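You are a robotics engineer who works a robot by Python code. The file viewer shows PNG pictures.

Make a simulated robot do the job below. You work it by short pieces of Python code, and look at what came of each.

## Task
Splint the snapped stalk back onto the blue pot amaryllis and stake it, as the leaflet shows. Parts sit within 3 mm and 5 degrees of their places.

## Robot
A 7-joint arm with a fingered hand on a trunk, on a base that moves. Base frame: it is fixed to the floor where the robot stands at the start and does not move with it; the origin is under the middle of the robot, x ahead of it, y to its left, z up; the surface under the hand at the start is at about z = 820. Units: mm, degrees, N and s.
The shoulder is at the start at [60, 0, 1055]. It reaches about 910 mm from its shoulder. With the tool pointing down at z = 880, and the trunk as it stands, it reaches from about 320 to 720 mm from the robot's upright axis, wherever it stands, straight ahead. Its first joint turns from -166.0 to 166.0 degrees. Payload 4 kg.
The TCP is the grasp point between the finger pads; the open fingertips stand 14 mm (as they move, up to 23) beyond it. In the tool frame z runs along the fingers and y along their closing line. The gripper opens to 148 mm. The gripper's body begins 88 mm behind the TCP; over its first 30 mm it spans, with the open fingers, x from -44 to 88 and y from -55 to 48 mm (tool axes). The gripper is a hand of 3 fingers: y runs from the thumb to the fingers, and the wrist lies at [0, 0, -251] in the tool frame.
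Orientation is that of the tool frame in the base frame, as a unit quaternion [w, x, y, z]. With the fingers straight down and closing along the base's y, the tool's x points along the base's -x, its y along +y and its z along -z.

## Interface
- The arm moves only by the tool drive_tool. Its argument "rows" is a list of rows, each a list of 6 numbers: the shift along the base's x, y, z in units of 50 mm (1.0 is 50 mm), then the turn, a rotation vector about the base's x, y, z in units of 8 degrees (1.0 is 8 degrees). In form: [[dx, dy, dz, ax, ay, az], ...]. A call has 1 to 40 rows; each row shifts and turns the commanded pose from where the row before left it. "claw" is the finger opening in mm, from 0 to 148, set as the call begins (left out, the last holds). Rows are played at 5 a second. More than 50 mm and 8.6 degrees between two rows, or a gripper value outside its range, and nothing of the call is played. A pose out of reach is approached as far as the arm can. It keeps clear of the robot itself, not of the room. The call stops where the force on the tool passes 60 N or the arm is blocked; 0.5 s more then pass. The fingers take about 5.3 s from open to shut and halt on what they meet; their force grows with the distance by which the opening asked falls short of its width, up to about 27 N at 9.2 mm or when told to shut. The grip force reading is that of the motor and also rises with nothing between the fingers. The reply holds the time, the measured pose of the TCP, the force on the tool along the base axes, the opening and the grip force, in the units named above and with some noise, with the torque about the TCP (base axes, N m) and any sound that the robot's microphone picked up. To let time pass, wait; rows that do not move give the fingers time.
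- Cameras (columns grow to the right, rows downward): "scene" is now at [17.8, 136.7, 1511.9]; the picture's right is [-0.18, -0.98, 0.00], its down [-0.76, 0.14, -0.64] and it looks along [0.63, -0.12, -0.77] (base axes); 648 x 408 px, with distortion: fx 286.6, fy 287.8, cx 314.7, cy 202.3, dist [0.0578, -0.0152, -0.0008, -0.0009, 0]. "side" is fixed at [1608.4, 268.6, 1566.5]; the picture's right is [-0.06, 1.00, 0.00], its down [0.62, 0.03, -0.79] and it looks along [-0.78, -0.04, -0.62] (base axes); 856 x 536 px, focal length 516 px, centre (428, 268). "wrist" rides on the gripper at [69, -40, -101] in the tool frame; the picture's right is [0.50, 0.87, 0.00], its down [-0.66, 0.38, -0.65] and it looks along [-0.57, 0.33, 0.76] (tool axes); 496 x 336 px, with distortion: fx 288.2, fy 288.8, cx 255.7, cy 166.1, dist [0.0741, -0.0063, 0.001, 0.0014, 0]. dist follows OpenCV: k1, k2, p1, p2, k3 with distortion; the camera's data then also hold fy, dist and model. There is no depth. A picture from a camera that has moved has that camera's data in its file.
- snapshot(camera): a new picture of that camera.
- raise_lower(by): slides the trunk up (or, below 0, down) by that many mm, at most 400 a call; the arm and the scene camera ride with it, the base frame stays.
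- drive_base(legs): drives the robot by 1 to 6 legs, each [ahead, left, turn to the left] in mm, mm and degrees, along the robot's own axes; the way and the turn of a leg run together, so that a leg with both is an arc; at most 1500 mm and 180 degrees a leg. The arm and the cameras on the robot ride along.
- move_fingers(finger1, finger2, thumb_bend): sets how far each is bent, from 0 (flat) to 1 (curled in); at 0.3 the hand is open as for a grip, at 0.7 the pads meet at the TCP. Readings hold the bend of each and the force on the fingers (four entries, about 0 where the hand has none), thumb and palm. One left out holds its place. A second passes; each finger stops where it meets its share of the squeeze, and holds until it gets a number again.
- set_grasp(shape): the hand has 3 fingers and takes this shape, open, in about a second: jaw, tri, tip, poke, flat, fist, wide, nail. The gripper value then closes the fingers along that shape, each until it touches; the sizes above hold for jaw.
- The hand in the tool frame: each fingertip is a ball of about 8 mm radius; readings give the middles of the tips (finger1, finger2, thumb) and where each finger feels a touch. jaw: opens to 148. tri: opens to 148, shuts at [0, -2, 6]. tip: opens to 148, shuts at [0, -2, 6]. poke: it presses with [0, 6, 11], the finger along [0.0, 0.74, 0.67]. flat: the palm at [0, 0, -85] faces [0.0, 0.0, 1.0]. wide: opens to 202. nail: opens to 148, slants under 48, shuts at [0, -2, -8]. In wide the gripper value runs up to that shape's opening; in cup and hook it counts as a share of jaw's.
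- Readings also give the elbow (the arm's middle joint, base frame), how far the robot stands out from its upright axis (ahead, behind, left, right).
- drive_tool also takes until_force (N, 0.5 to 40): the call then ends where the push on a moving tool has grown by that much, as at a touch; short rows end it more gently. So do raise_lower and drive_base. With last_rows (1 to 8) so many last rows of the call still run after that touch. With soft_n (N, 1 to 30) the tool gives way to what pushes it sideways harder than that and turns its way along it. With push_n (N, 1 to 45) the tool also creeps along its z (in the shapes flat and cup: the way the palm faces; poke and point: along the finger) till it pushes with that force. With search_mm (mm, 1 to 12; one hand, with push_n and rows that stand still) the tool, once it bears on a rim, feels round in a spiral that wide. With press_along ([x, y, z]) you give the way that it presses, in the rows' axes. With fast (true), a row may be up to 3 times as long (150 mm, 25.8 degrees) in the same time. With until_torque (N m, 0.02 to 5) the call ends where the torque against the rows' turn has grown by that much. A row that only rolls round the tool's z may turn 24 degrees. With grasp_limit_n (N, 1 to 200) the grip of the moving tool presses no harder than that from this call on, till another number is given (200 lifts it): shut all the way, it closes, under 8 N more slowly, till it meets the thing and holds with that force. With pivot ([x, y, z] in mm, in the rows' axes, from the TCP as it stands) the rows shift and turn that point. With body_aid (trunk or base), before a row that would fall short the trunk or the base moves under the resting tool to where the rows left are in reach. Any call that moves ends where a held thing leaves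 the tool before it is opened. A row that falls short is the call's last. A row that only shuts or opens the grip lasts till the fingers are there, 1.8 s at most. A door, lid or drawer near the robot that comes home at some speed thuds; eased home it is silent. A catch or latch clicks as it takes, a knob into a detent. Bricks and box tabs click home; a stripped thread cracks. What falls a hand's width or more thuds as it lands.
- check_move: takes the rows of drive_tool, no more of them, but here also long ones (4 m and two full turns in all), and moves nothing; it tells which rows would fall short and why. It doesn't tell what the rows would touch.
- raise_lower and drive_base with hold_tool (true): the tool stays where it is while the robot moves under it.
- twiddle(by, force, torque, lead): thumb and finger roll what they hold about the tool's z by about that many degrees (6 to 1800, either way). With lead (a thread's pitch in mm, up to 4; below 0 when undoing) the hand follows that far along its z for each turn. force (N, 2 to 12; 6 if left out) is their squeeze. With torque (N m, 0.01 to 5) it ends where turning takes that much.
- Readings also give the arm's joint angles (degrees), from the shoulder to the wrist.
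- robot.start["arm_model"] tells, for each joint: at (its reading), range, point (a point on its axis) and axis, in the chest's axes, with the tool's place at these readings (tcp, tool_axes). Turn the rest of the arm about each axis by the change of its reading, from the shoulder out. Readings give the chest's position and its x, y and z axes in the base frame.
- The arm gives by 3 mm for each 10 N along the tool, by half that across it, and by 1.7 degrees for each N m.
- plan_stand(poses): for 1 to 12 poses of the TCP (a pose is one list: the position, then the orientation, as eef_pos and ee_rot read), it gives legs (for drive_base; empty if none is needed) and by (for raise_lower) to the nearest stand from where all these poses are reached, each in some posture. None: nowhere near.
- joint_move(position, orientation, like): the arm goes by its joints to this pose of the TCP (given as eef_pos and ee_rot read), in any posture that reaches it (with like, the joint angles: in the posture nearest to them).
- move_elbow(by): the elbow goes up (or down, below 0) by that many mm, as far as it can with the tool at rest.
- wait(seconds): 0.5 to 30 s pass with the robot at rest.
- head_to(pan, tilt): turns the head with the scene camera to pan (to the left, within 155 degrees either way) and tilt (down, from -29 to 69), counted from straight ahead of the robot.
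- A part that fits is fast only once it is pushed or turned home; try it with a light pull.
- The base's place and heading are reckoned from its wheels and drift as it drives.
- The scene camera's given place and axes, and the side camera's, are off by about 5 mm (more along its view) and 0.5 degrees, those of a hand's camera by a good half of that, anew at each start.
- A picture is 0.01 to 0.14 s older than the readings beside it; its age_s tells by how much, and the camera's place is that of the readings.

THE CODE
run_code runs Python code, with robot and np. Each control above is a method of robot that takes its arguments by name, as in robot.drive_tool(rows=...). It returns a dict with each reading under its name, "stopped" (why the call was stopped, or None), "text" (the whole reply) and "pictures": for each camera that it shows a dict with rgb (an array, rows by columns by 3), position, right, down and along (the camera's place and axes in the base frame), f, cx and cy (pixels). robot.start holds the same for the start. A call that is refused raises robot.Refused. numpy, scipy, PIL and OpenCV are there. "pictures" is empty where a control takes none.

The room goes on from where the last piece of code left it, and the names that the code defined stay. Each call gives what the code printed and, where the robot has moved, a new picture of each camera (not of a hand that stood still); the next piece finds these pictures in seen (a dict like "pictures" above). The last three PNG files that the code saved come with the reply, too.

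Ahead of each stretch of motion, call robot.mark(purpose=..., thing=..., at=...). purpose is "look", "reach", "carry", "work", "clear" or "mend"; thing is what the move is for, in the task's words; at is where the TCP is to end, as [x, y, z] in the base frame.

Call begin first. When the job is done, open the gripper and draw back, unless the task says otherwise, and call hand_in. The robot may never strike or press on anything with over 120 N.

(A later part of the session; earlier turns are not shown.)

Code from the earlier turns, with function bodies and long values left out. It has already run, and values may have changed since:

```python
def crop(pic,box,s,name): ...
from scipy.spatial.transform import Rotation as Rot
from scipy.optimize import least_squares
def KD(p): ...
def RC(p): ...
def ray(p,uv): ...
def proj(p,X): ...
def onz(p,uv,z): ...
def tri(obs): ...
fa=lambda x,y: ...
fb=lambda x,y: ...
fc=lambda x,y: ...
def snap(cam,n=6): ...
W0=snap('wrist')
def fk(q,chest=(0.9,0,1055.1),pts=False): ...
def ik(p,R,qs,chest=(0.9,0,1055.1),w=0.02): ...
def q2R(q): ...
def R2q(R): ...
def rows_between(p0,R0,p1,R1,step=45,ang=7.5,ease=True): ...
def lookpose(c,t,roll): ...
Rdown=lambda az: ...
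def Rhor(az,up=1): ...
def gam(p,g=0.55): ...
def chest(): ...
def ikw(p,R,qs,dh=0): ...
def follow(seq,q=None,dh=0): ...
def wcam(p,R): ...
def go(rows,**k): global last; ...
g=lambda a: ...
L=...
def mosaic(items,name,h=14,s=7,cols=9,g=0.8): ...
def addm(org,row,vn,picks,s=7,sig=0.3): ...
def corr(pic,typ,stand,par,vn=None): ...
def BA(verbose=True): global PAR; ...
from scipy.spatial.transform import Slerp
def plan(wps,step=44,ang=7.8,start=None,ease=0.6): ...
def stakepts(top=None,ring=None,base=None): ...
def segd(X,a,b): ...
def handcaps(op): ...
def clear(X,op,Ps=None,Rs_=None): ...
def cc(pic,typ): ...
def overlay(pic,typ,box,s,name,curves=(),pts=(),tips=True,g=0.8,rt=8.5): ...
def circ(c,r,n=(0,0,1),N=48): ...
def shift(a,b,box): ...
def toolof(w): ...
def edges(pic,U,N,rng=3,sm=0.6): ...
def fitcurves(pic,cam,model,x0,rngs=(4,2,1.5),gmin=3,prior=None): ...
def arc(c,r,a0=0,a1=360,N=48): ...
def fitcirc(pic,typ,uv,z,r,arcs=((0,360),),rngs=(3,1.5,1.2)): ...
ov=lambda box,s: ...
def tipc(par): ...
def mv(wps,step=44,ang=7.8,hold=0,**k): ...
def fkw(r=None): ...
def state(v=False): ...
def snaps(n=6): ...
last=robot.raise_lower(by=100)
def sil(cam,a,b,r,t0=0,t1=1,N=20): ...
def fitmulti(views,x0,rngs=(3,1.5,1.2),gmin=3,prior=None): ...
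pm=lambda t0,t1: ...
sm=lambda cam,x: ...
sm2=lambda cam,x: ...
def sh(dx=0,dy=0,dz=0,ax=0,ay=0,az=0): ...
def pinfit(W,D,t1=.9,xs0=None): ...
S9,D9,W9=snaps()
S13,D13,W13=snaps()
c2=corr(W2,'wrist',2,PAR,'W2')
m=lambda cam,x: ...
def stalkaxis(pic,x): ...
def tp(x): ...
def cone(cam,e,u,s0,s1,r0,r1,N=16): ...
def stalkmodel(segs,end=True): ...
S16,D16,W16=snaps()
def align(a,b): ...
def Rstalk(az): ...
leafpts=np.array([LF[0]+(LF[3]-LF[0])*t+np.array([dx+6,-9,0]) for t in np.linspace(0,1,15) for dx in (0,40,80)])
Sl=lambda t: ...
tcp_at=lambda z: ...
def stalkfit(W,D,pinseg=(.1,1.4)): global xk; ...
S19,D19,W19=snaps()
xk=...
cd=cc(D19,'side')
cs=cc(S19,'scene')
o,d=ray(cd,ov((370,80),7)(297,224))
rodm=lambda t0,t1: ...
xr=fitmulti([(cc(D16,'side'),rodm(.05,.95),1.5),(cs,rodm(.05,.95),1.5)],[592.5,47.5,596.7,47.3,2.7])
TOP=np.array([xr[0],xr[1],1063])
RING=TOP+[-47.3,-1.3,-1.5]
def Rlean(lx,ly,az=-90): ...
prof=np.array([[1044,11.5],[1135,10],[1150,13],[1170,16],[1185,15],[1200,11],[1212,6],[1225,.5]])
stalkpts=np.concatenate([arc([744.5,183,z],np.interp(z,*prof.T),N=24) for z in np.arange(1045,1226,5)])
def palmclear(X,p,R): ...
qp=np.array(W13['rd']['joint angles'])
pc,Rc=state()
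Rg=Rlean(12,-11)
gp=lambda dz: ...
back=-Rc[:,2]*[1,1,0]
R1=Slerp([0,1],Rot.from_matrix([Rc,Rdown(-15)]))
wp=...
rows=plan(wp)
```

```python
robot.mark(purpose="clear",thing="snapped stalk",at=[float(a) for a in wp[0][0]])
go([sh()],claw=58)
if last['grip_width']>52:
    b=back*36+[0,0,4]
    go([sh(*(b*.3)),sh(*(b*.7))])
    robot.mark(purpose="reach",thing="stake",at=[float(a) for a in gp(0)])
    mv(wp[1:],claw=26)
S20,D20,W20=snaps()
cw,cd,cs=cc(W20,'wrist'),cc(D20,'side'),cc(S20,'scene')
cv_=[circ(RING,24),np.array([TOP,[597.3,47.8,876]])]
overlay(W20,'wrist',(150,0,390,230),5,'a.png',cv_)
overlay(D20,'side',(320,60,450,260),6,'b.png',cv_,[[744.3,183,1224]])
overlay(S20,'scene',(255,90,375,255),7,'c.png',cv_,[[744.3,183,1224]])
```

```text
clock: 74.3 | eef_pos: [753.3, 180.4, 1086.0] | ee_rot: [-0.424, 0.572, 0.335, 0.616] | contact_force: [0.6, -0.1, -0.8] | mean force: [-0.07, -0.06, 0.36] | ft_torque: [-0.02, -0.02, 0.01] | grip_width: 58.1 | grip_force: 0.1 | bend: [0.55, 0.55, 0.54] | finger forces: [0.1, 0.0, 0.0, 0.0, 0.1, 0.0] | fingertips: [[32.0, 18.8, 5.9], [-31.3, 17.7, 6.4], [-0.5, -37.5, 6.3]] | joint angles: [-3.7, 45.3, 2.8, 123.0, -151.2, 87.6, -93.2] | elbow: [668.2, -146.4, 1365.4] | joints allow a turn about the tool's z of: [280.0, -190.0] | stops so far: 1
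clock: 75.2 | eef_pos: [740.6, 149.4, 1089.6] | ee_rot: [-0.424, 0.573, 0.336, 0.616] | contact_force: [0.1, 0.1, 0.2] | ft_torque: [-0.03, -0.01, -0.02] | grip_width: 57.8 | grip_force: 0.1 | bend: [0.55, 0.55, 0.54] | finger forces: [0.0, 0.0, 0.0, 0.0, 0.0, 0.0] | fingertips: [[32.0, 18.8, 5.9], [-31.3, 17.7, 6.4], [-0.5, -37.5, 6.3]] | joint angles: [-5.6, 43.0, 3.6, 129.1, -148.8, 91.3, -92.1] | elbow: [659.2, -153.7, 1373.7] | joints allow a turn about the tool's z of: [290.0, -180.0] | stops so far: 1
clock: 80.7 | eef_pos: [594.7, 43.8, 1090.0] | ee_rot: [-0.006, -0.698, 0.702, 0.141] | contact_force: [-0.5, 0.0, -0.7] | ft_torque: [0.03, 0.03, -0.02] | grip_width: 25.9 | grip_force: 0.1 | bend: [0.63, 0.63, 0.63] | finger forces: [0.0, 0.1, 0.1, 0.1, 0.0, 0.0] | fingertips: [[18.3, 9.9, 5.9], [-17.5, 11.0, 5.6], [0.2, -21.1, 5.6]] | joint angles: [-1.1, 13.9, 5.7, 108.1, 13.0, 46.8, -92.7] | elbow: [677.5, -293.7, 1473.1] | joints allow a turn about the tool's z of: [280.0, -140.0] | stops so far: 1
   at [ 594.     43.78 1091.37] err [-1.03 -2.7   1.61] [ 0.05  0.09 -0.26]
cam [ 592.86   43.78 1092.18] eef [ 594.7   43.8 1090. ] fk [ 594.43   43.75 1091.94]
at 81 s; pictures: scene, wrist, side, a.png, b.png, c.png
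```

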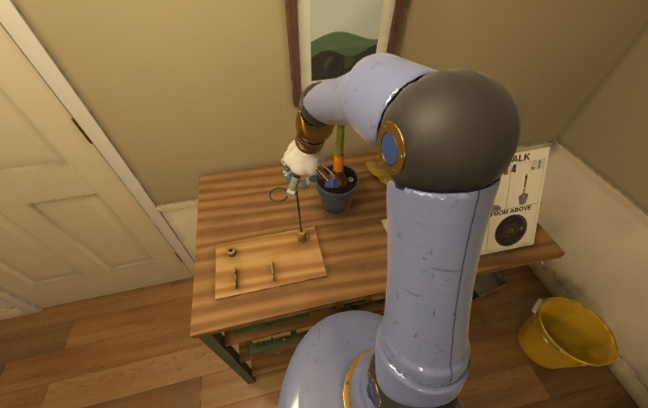

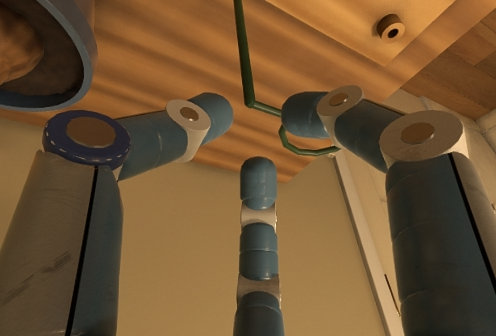

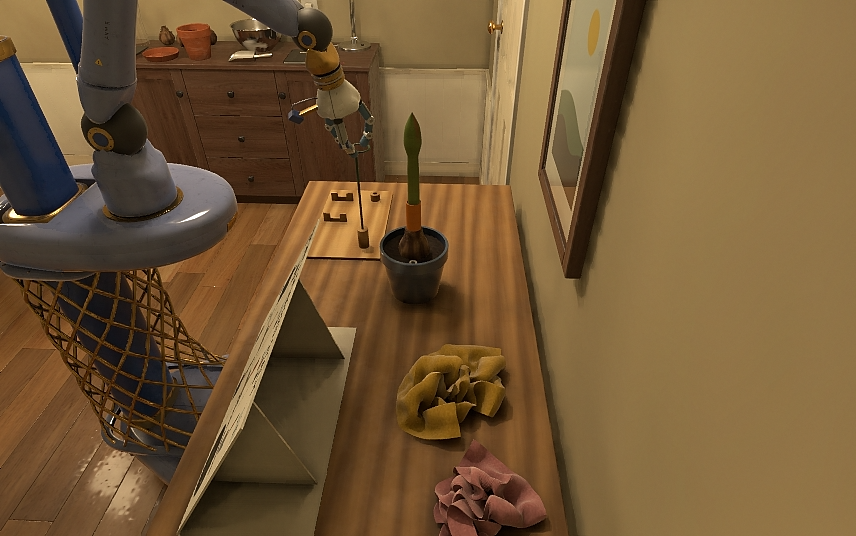

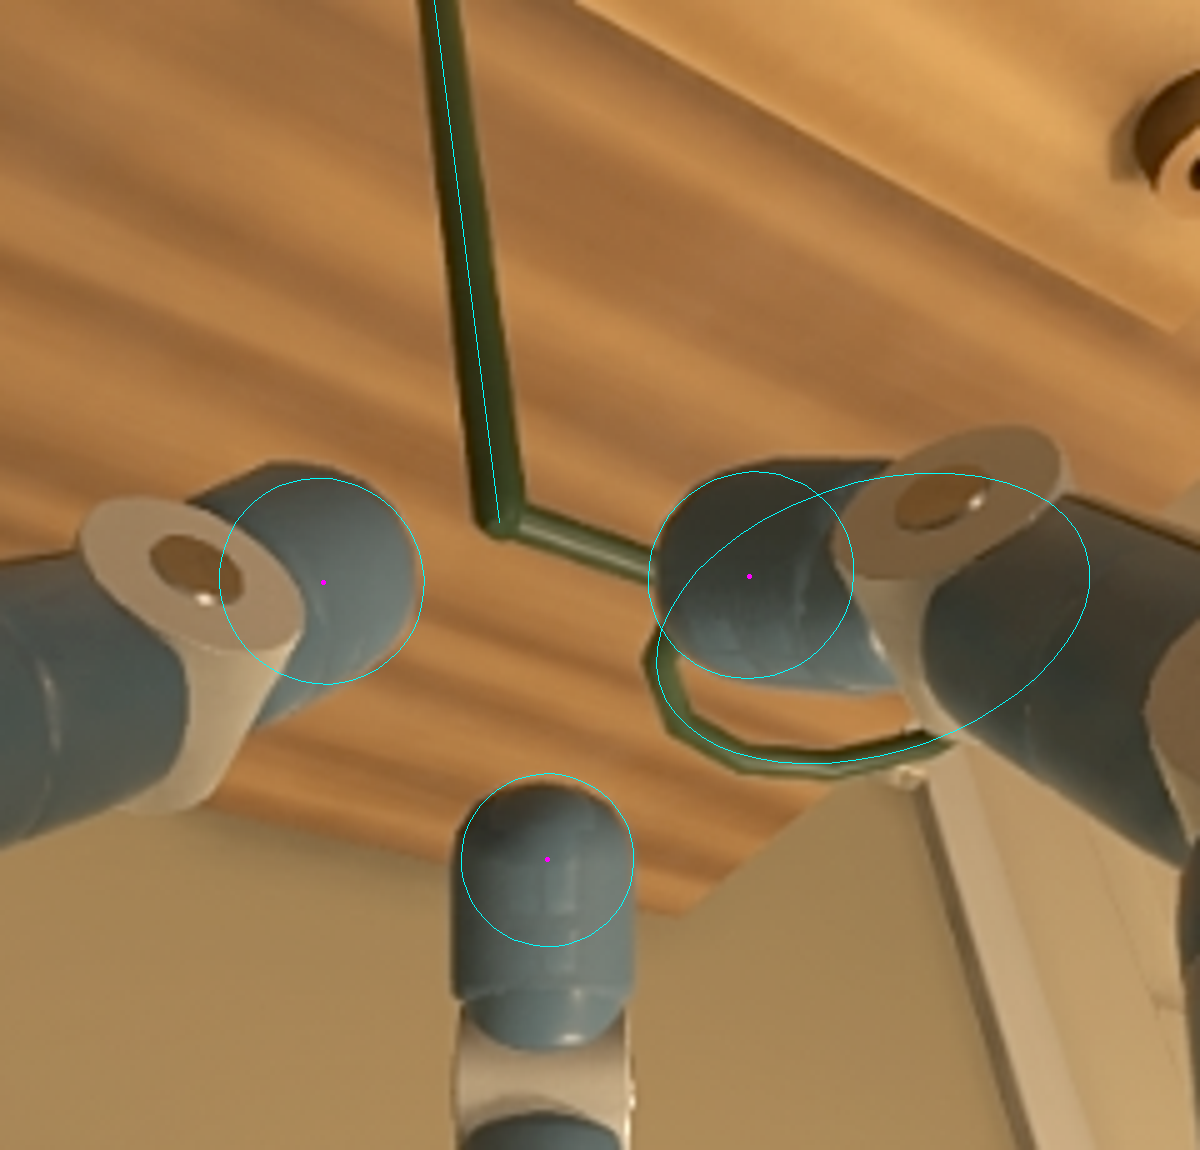

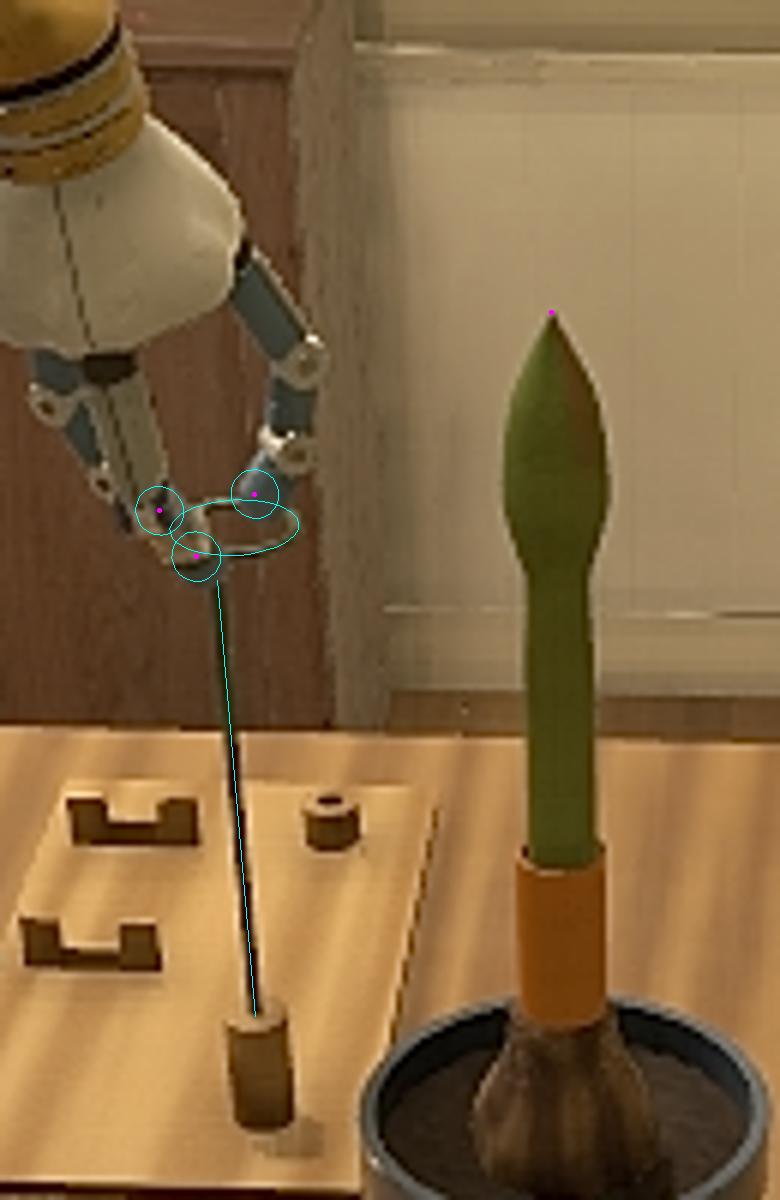

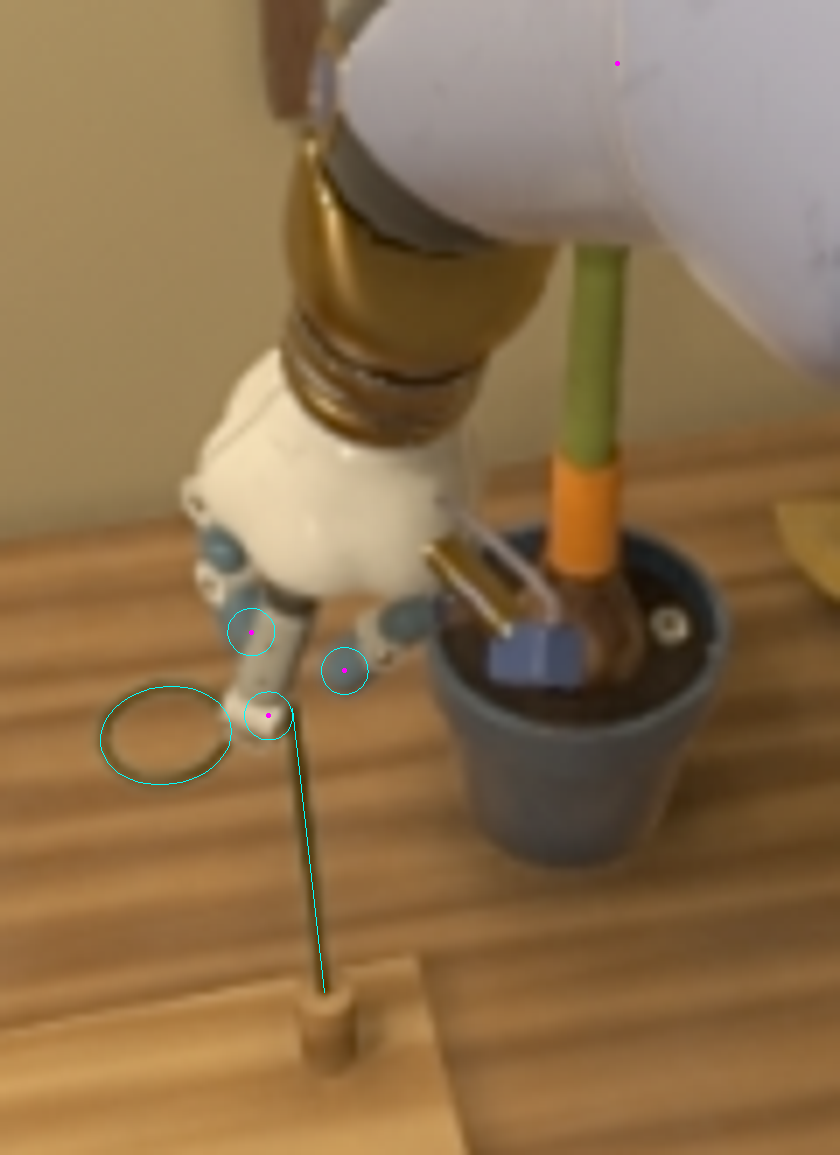

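```python
d=gp(0)-W20['tcp']+[0,-.5,0]
go([sh(d[0]*.5,d[1]*.5,-8),sh(d[0]*.5,d[1]*.5,-12),sh(dz=-11),sh(dz=d[2]+31)],claw=18)
S21,D21,W21=snaps()
cw,cd,cs=cc(W21,'wrist'),cc(D21,'side'),cc(S21,'scene')
xr=fitmulti([(cw,rodm(.02,.7)),(cd,rodm(.25,.95),1.5)],[593.5,47.6,597.3,47.8,2.55])
Y=(np.array([[xr[0],xr[1],1063],[xr[2],xr[3],876]])-W21['tcp'])@W21['R'];print('rod at tips level (tool)',Y[0]+(Y[1]-Y[0])*(6-Y[0,2])/(Y[1,2]-Y[0,2]))
overlay(W21,'wrist',(170,40,370,210),6,'a.png',cv_)
```

```text
clock: 81.9 | eef_pos: [593.6, 49.4, 1053.6] | ee_rot: [-0.006, -0.699, 0.701, 0.139] | contact_force: [0.2, -0.1, 0.7] | ft_torque: [0.02, 0.01, 0.02] | grip_width: 16.8 | grip_force: 0.0 | bend: [0.66, 0.66, 0.65] | finger forces: [0.1, 0.1, 0.0, 0.0, 0.0, 0.0] | fingertips: [[14.4, 8.4, 6.3], [-14.0, 7.9, 6.1], [0.6, -17.2, 6.2]] | joint angles: [-0.7, 17.8, 6.2, 110.4, 13.8, 40.8, -94.5] | elbow: [675.8, -273.5, 1464.3] | joints allow a turn about the tool's z of: [310.0, -140.0] | stops so far: 1
cam [ 593.67   49.17 1053.32] eef [ 593.6   49.4 1053.6] fk [ 594.53   48.24 1052.43]
fit [593.73  48.44 596.66  47.88   2.7 ] [(0.08, np.float64(0.93)), (0.18, np.float64(1.0))]
rod at tips level (tool) [ 1.72 -1.35  6.  ]
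at 82 s; pictures: scene, wrist, side, a.png
```

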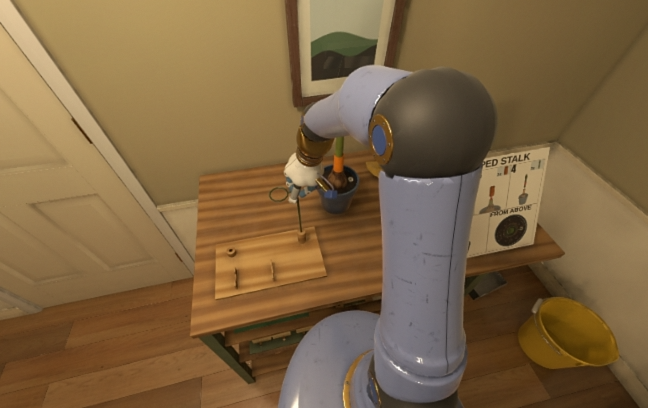

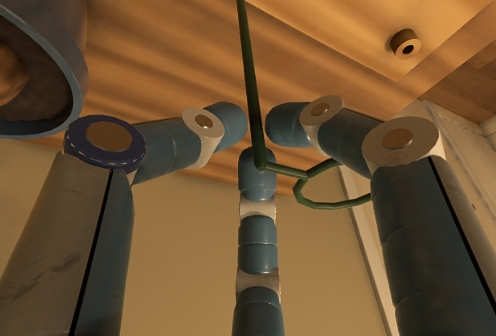

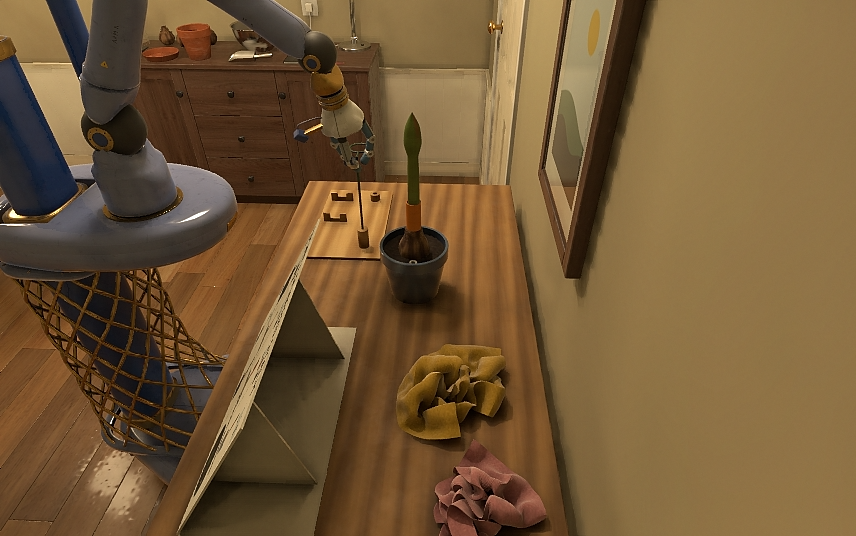

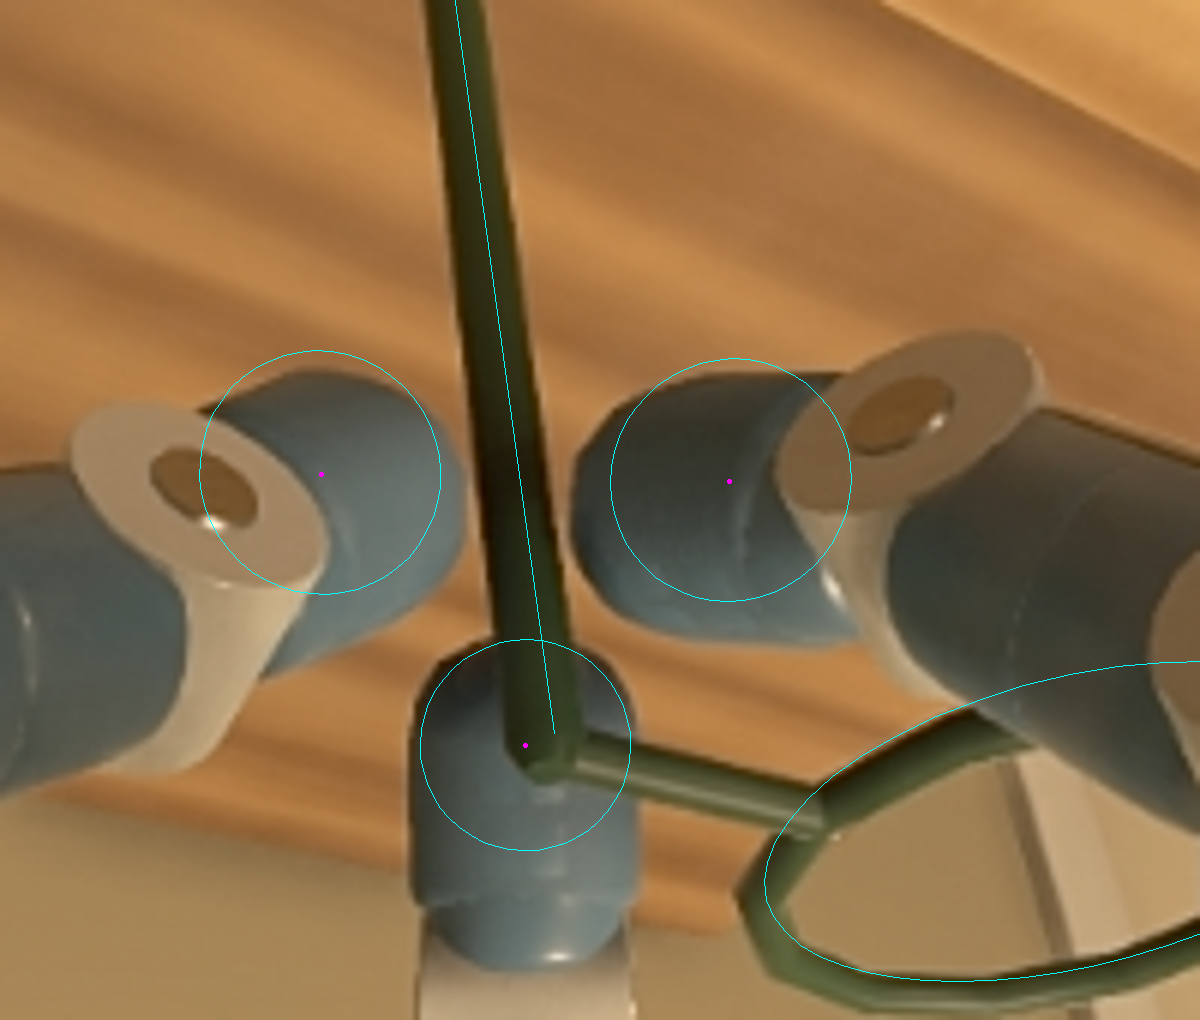

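```python
go([sh(.9,-1.2,0),sh(),sh()],claw=0,grasp_limit_n=14)
S22,D22,W22=snaps()
cw,cd,cs=cc(W22,'wrist'),cc(D22,'side'),cc(S22,'scene')
xr=fitmulti([(cw,rodm(.25,.7)),(cw,rodm(0,.03)),(cd,rodm(.25,.95),1.5)],[593.5,47.6,597.3,47.8,2.55],rngs=(5,2,1.2))
overlay(W22,'wrist',(170,0,390,220),5,'a.png',cv_)
overlay(D22,'side',(320,110,400,260),8,'b.png',cv_)
```

```text
clock: 83.0 | eef_pos: [594.9, 48.5, 1051.5] | ee_rot: [-0.006, -0.699, 0.701, 0.139] | contact_force: [-0.4, -0.6, -0.7] | mean force: [0.48, -0.21, 0.34] | ft_torque: [-0.03, -0.03, -0.04] | grip_width: 1.3 | grip_force: 8.9 | bend: [0.69, 0.7, 0.69] | finger forces: [7.7, 6.6, 0.1, 0.0, 7.6, 0.1] | fingertips: [[7.4, 4.7, 5.7], [-5.7, 4.8, 6.4], [0.1, -8.7, 5.6]] | touch: [[3.8, 0.5, 6.1], [-2.2, 0.9, 4.1], [0.9, -4.0, 7.5]] | joint angles: [-0.6, 17.6, 6.2, 110.7, 13.9, 40.6, -94.7] | elbow: [678.3, -271.6, 1463.3] | joints allow a turn about the tool's z of: [310.0, -140.0] | stops so far: 1
cam [ 594.5   47.8 1051.8] eef [ 594.9   48.5 1051.5] fk [ 595.13   47.53 1052.42]
fit [594.2   48.05 596.91  48.3    2.78] [(0.15, np.float64(0.93)), (0.17, np.float64(1.0)), (0.21, np.float64(1.0))]
at 83 s; pictures: scene, wrist, side, a.png, b.png
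```

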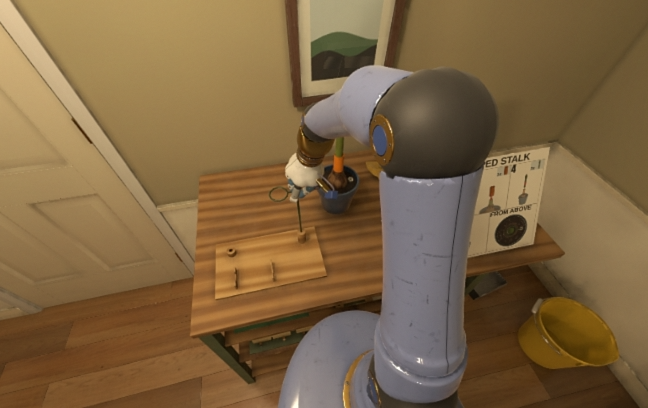

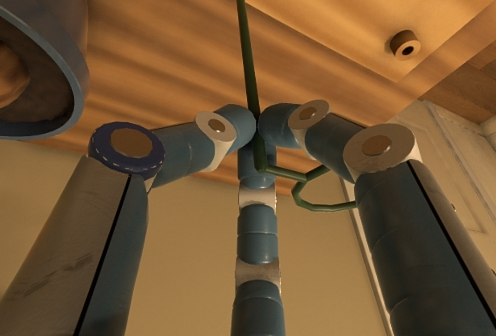

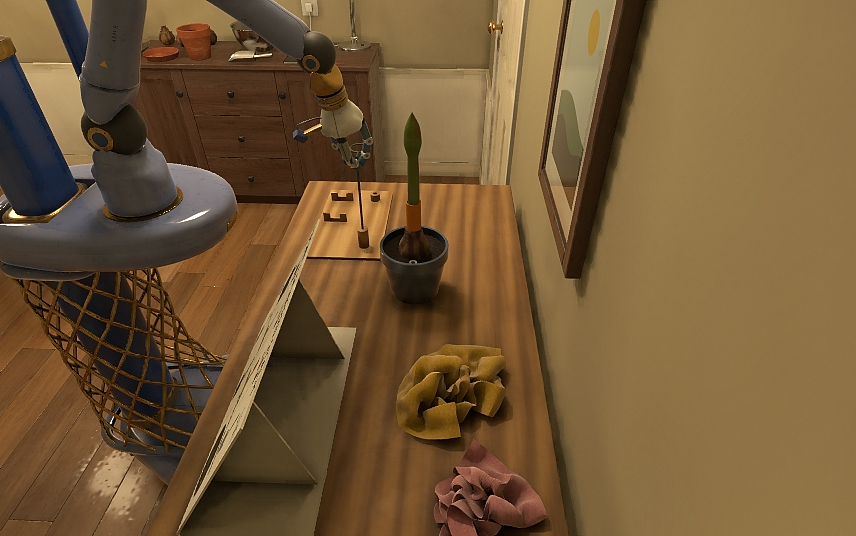

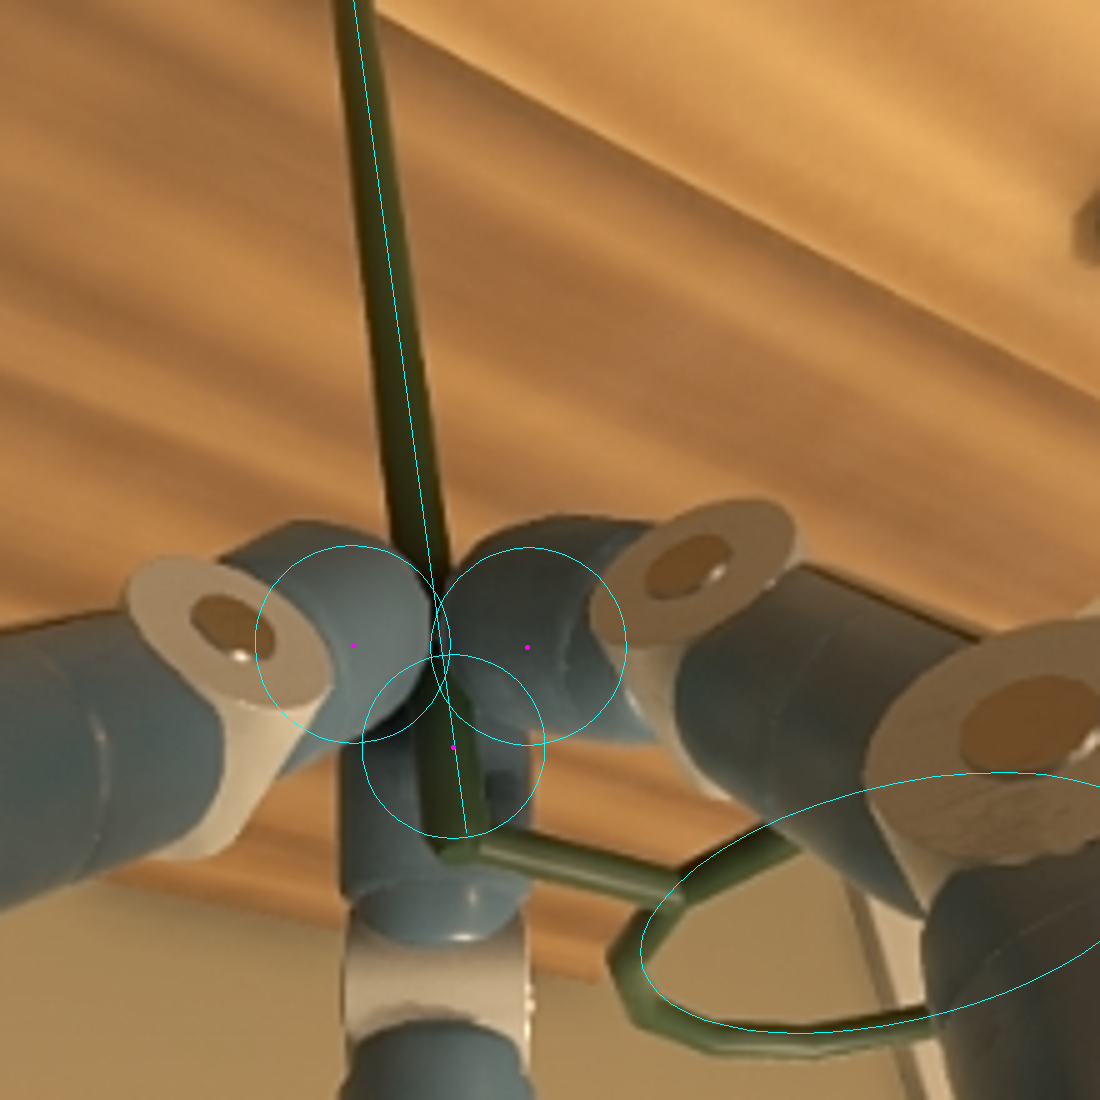

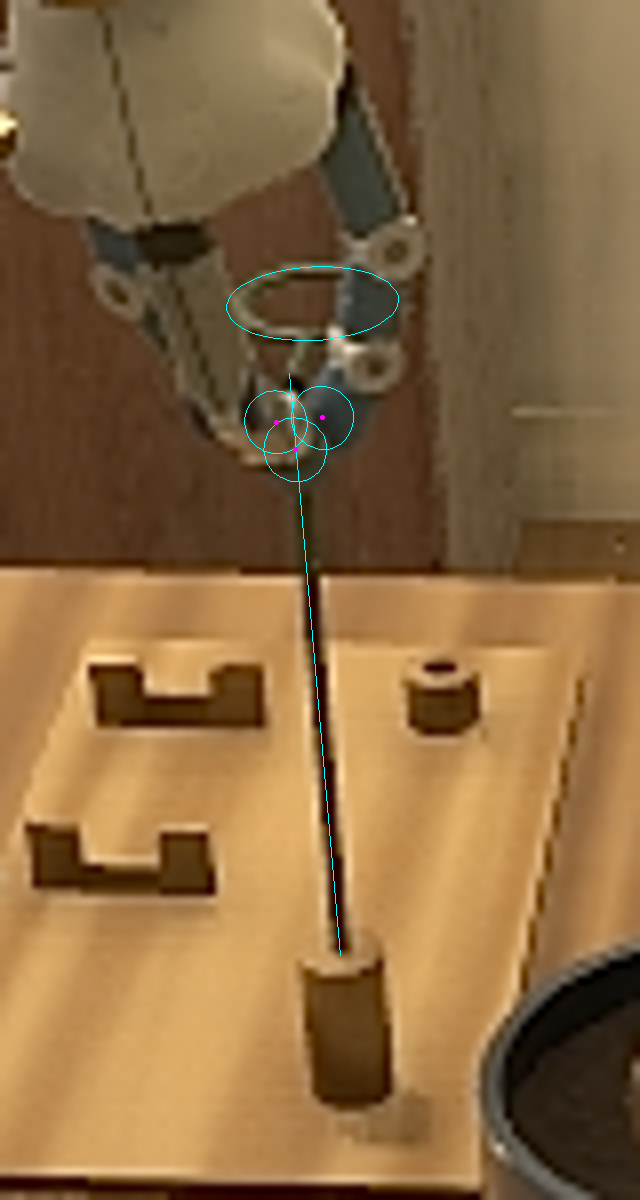

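```python
robot.mark(purpose="carry",thing="stake",at=[792,182,1103])
go([sh(dz=4),sh(dz=8),sh(dz=10),sh(.2,0,10),sh(.4,0,10),sh(.4,0,10),sh(.5,0,12),sh(1,1,16),sh(3,2,20),sh(5,3,20),sh(5,3,14),sh(3,2,6),sh(),sh()])
S23,D23,W23=snaps()
t=W23['tcp']-W22['tcp'];cv_=[circ(RING+t,24),np.array([TOP,[598,48,828]])+t]
overlay(W23,'wrist',(170,0,390,220),4,'a.png',cv_)
overlay(D23,'side',(320,60,430,260),6,'b.png',cv_)
overlay(S23,'scene',(255,110,375,255),8,'c.png',cv_)
```

```text
clock: 85.9 | eef_pos: [610.9, 58.0, 1192.7] | ee_rot: [-0.006, -0.699, 0.701, 0.139] | contact_force: [-0.4, 0.0, -0.5] | mean force: [0.35, -0.33, -0.13] | ft_torque: [0.02, 0.02, 0.02] | grip_width: 1.1 | grip_force: 9.6 | bend: [0.69, 0.71, 0.69] | finger forces: [10.4, 7.5, 0.1, 0.0, 10.4, 0.1] | fingertips: [[8.3, 4.0, 6.1], [-6.2, 3.1, 5.5], [0.1, -8.7, 5.6]] | touch: [[3.7, 1.4, 6.3], [-0.3, 0.7, 5.0], [1.0, -3.5, 6.4]] | joint angles: [0.9, 10.7, 5.2, 93.7, 11.5, 64.5, -91.1] | elbow: [679.9, -312.7, 1479.4] | joints allow a turn about the tool's z of: [270.0, -80.0] | stops so far: 1
cam [ 610.89   56.69 1193.81] eef [ 610.9   58.  1192.7] fk [ 611.5    55.96 1193.06]
at 86 s; pictures: scene, wrist, side, a.png, b.png, c.png
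```

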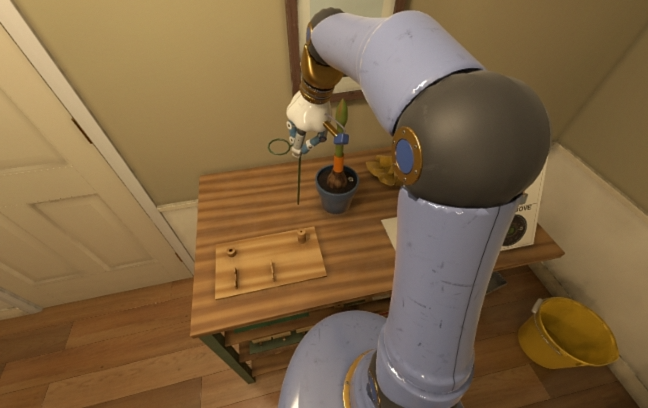

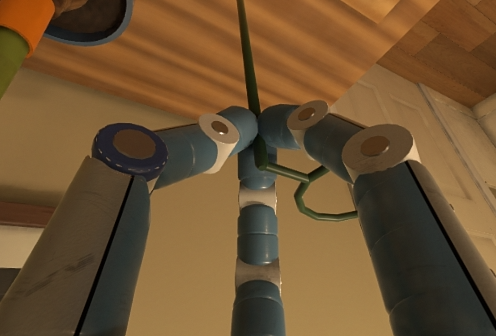

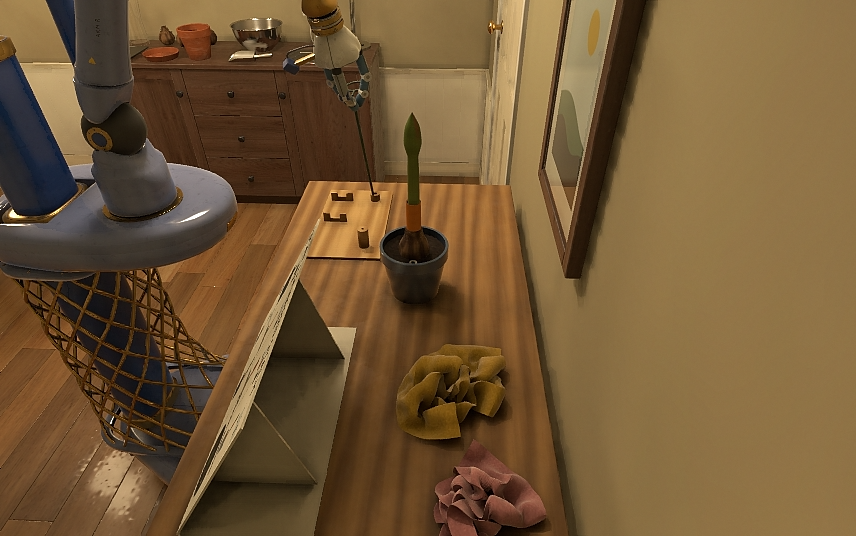

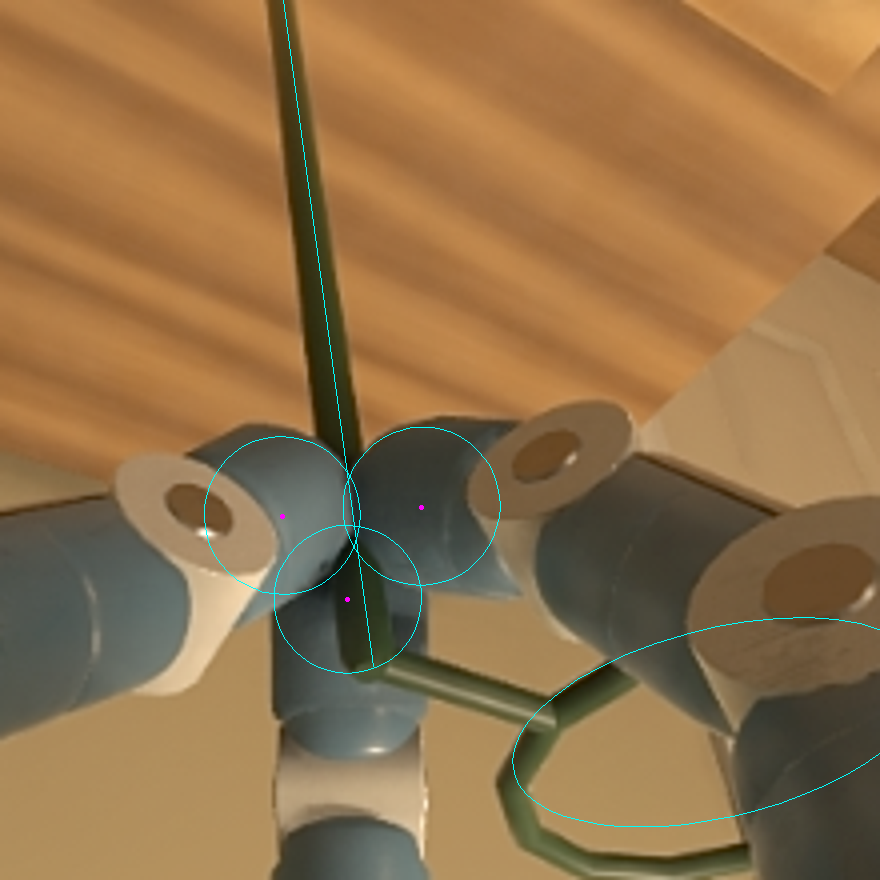

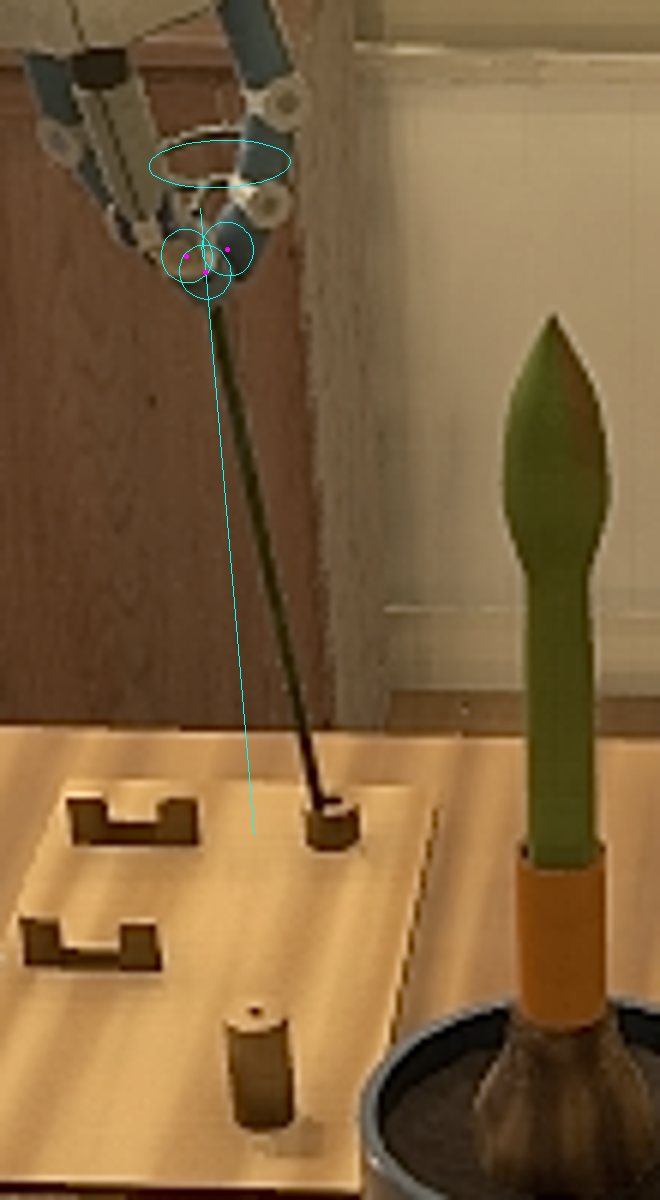

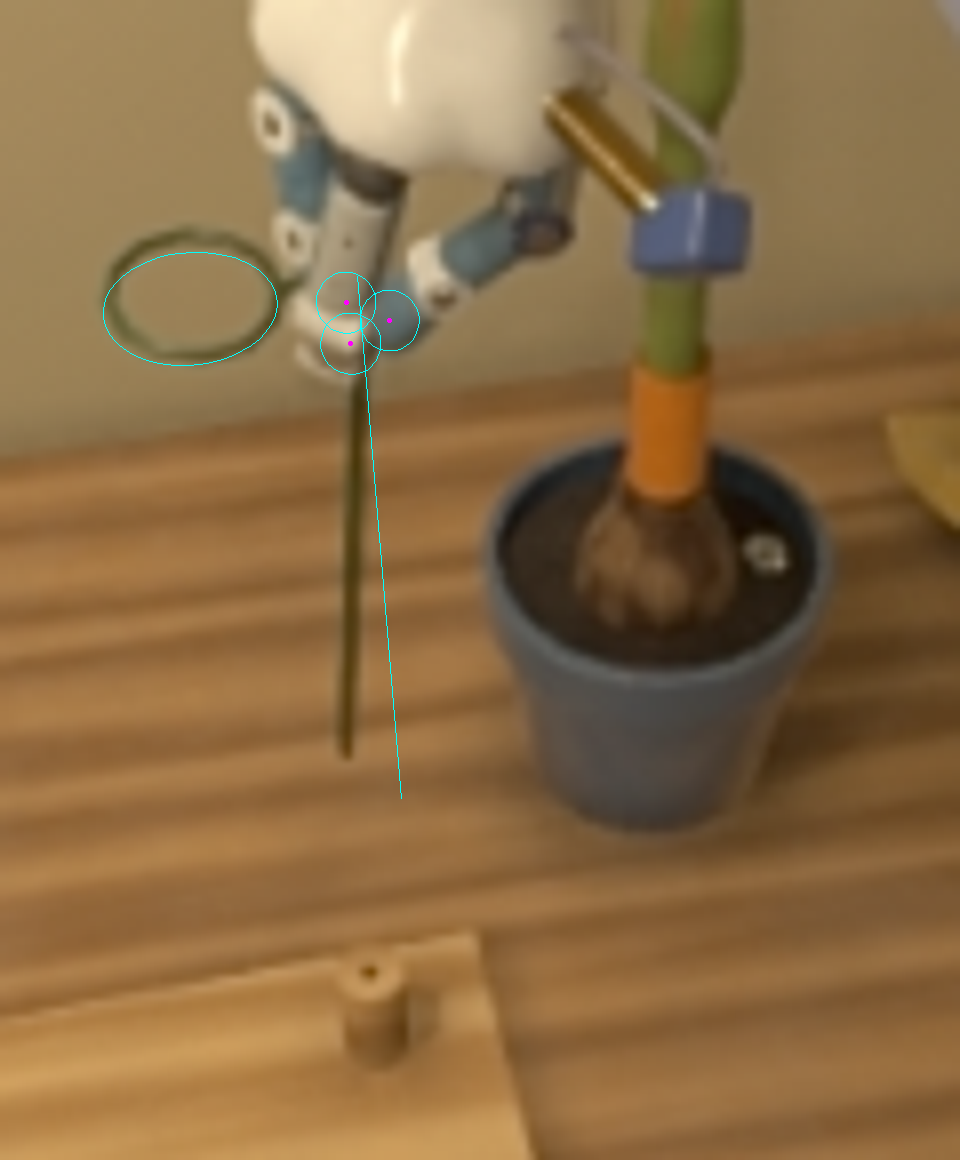

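```python
def stakeframe(x): return np.array(x[:3]),align([0,0,1],[np.tan(np.radians(x[3]))+1e-9,np.tan(np.radians(x[4])),1])@Rot.from_euler('z',x[5],degrees=True).as_matrix()
SG=dict(off=47.7,R=25.0,w=1.75,r=2.7,len=235,dz=0,n=12)
def ringverts(x,G=SG):
    t,R=stakeframe(x);a=np.linspace(0,2*np.pi,G['n']+1);return t+np.c_[-G['off']+G['R']*np.cos(a),G['R']*np.sin(a),0*a+G['dz']]@R.T
def stakemodel(rod=(),arm=False,ring=(),rr=None,G=None,ww=None):
    def m(cam,x):
        g=G(x) if G else SG
        t,R=stakeframe(x);out=[]
        for s0,s1 in rod: out+=sil(cam,t-R[:,2]*s0,t-R[:,2]*s1,rr or g['r'],N=max(4,int((s1-s0)/4)))
        v=ringverts(x,g)
        if arm: out+=sil(cam,t+R[:,2]*g['dz'],v[0],g['w'],.25,.8,10)
        for i in ring: out+=sil(cam,v[i],v[i+1],ww or g['w'],.25,.75,4)
        return out
    return m
# ring geometry from the early, unobstructed views
G=lambda x:dict(SG,off=x[6],R=x[7],w=x[8])
c0w=corr(W0,'wrist',0,PAR,'W0')
x=fitmulti([(c2,stakemodel([(8,170)],True,range(12),G=G)),(c0w,stakemodel([(70,170)],False,[1,2,3,4,7,8,9,10],G=G))],[592.5,46.9,1062.5,-1.2,0,1.5,47.5,25,1.75],rngs=(1.5,1,1));print(x)
SG.update(off=x[6],R=x[7])
cw,cd,cs=cc(W23,'wrist'),cc(D23,'side'),cc(S23,'scene')
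tip,err=tri([(cd,ov((320,60),6)(319,808)),(cs,ov((255,110),8)(346,757))]);print('tip',tip,err)
fw=ov((170,0),4)
def rs(x):
    t,R=stakeframe(x);v=ringverts(x)
    return np.r_[proj(cw,t)-fw(367,660),proj(cw,v[0])-fw(549,718),proj(cw,v[1])-fw(511,783),proj(cw,v[2])-fw(526,839),t-R[:,2]*x[6]-tip,((t-R[:,2]*17-W23['tcp'])@W23['R'])[:2]]
x=least_squares(rs,[610,57,1204,3,-7,5,235]);print(x.x,x.fun);x=x.x;SG['len']=x[6]
def stakefit(S,D,W,x0,dr=(45,205),sr=(75,215),rngs=(3,1.5,1.2)):
    cw,cd,cs=cc(W,'wrist'),cc(D,'side'),cc(S,'scene');v=[(cw,stakemodel([(35,150)],True,[0,1,2,3,11]))]
    if dr: v.append((cd,stakemodel([dr],rr=2.55),1.3))
    if sr: v.append((cs,stakemodel([sr],rr=2.9),1.1))
    return fitmulti(v,x0[:6],rngs)
xs_=stakefit(S23,D23,W23,x)
t,R=stakeframe(xs_);HT=W23['R'].T@(t-W23['tcp']);HR=W23['R'].T@R;print(HT,HR)
scurves=lambda x:[ringverts(x),np.array([ringverts(x)[0],x[:3],x[:3]-stakeframe(x)[1][:,2]*SG['len']])]
overlay(W23,'wrist',(170,0,390,240),4,'a.png',scurves(xs_),tips=False)
overlay(S23,'scene',(255,110,375,255),8,'c.png',scurves(xs_),tips=False)
print(np.abs(seen['wrist']['rgb'].astype(float)-W23['rgb']).mean(),shift(W23,snap('wrist'),(280,170,345,230)))
```

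```text
fit [ 592.53   46.72 1062.87   -0.94   -0.07    0.34   46.99   23.52    1.95] [(0.13, np.float64(0.99)), (0.12, np.float64(1.0))]
[ 592.53   46.72 1062.87   -0.94   -0.07    0.34   46.99   23.52    1.95]
tip [597.63  78.84 971.62] [0.69 0.69]
[ 611.13   55.67 1204.67    3.35   -5.72   -0.23  234.59] [-0.05  0.4   0.23  0.41 -0.17  0.04 -0.11 -0.86 -0.15  0.17  0.03  0.56 -0.17]
fit [ 611.74   54.55 1204.85    3.28   -6.26   -0.48] [(0.19, np.float64(0.95)), (0.17, np.float64(1.0)), (0.1, np.float64(1.0))]
[  0.1    1.79 -11.77] [[-0.01 -1.   -0.08]
 [-0.99 -0.01  0.15]
 [-0.15  0.08 -0.99]]
6.9963777681771635 [0. 0.]
at 86 s; pictures: a.png, c.png
```

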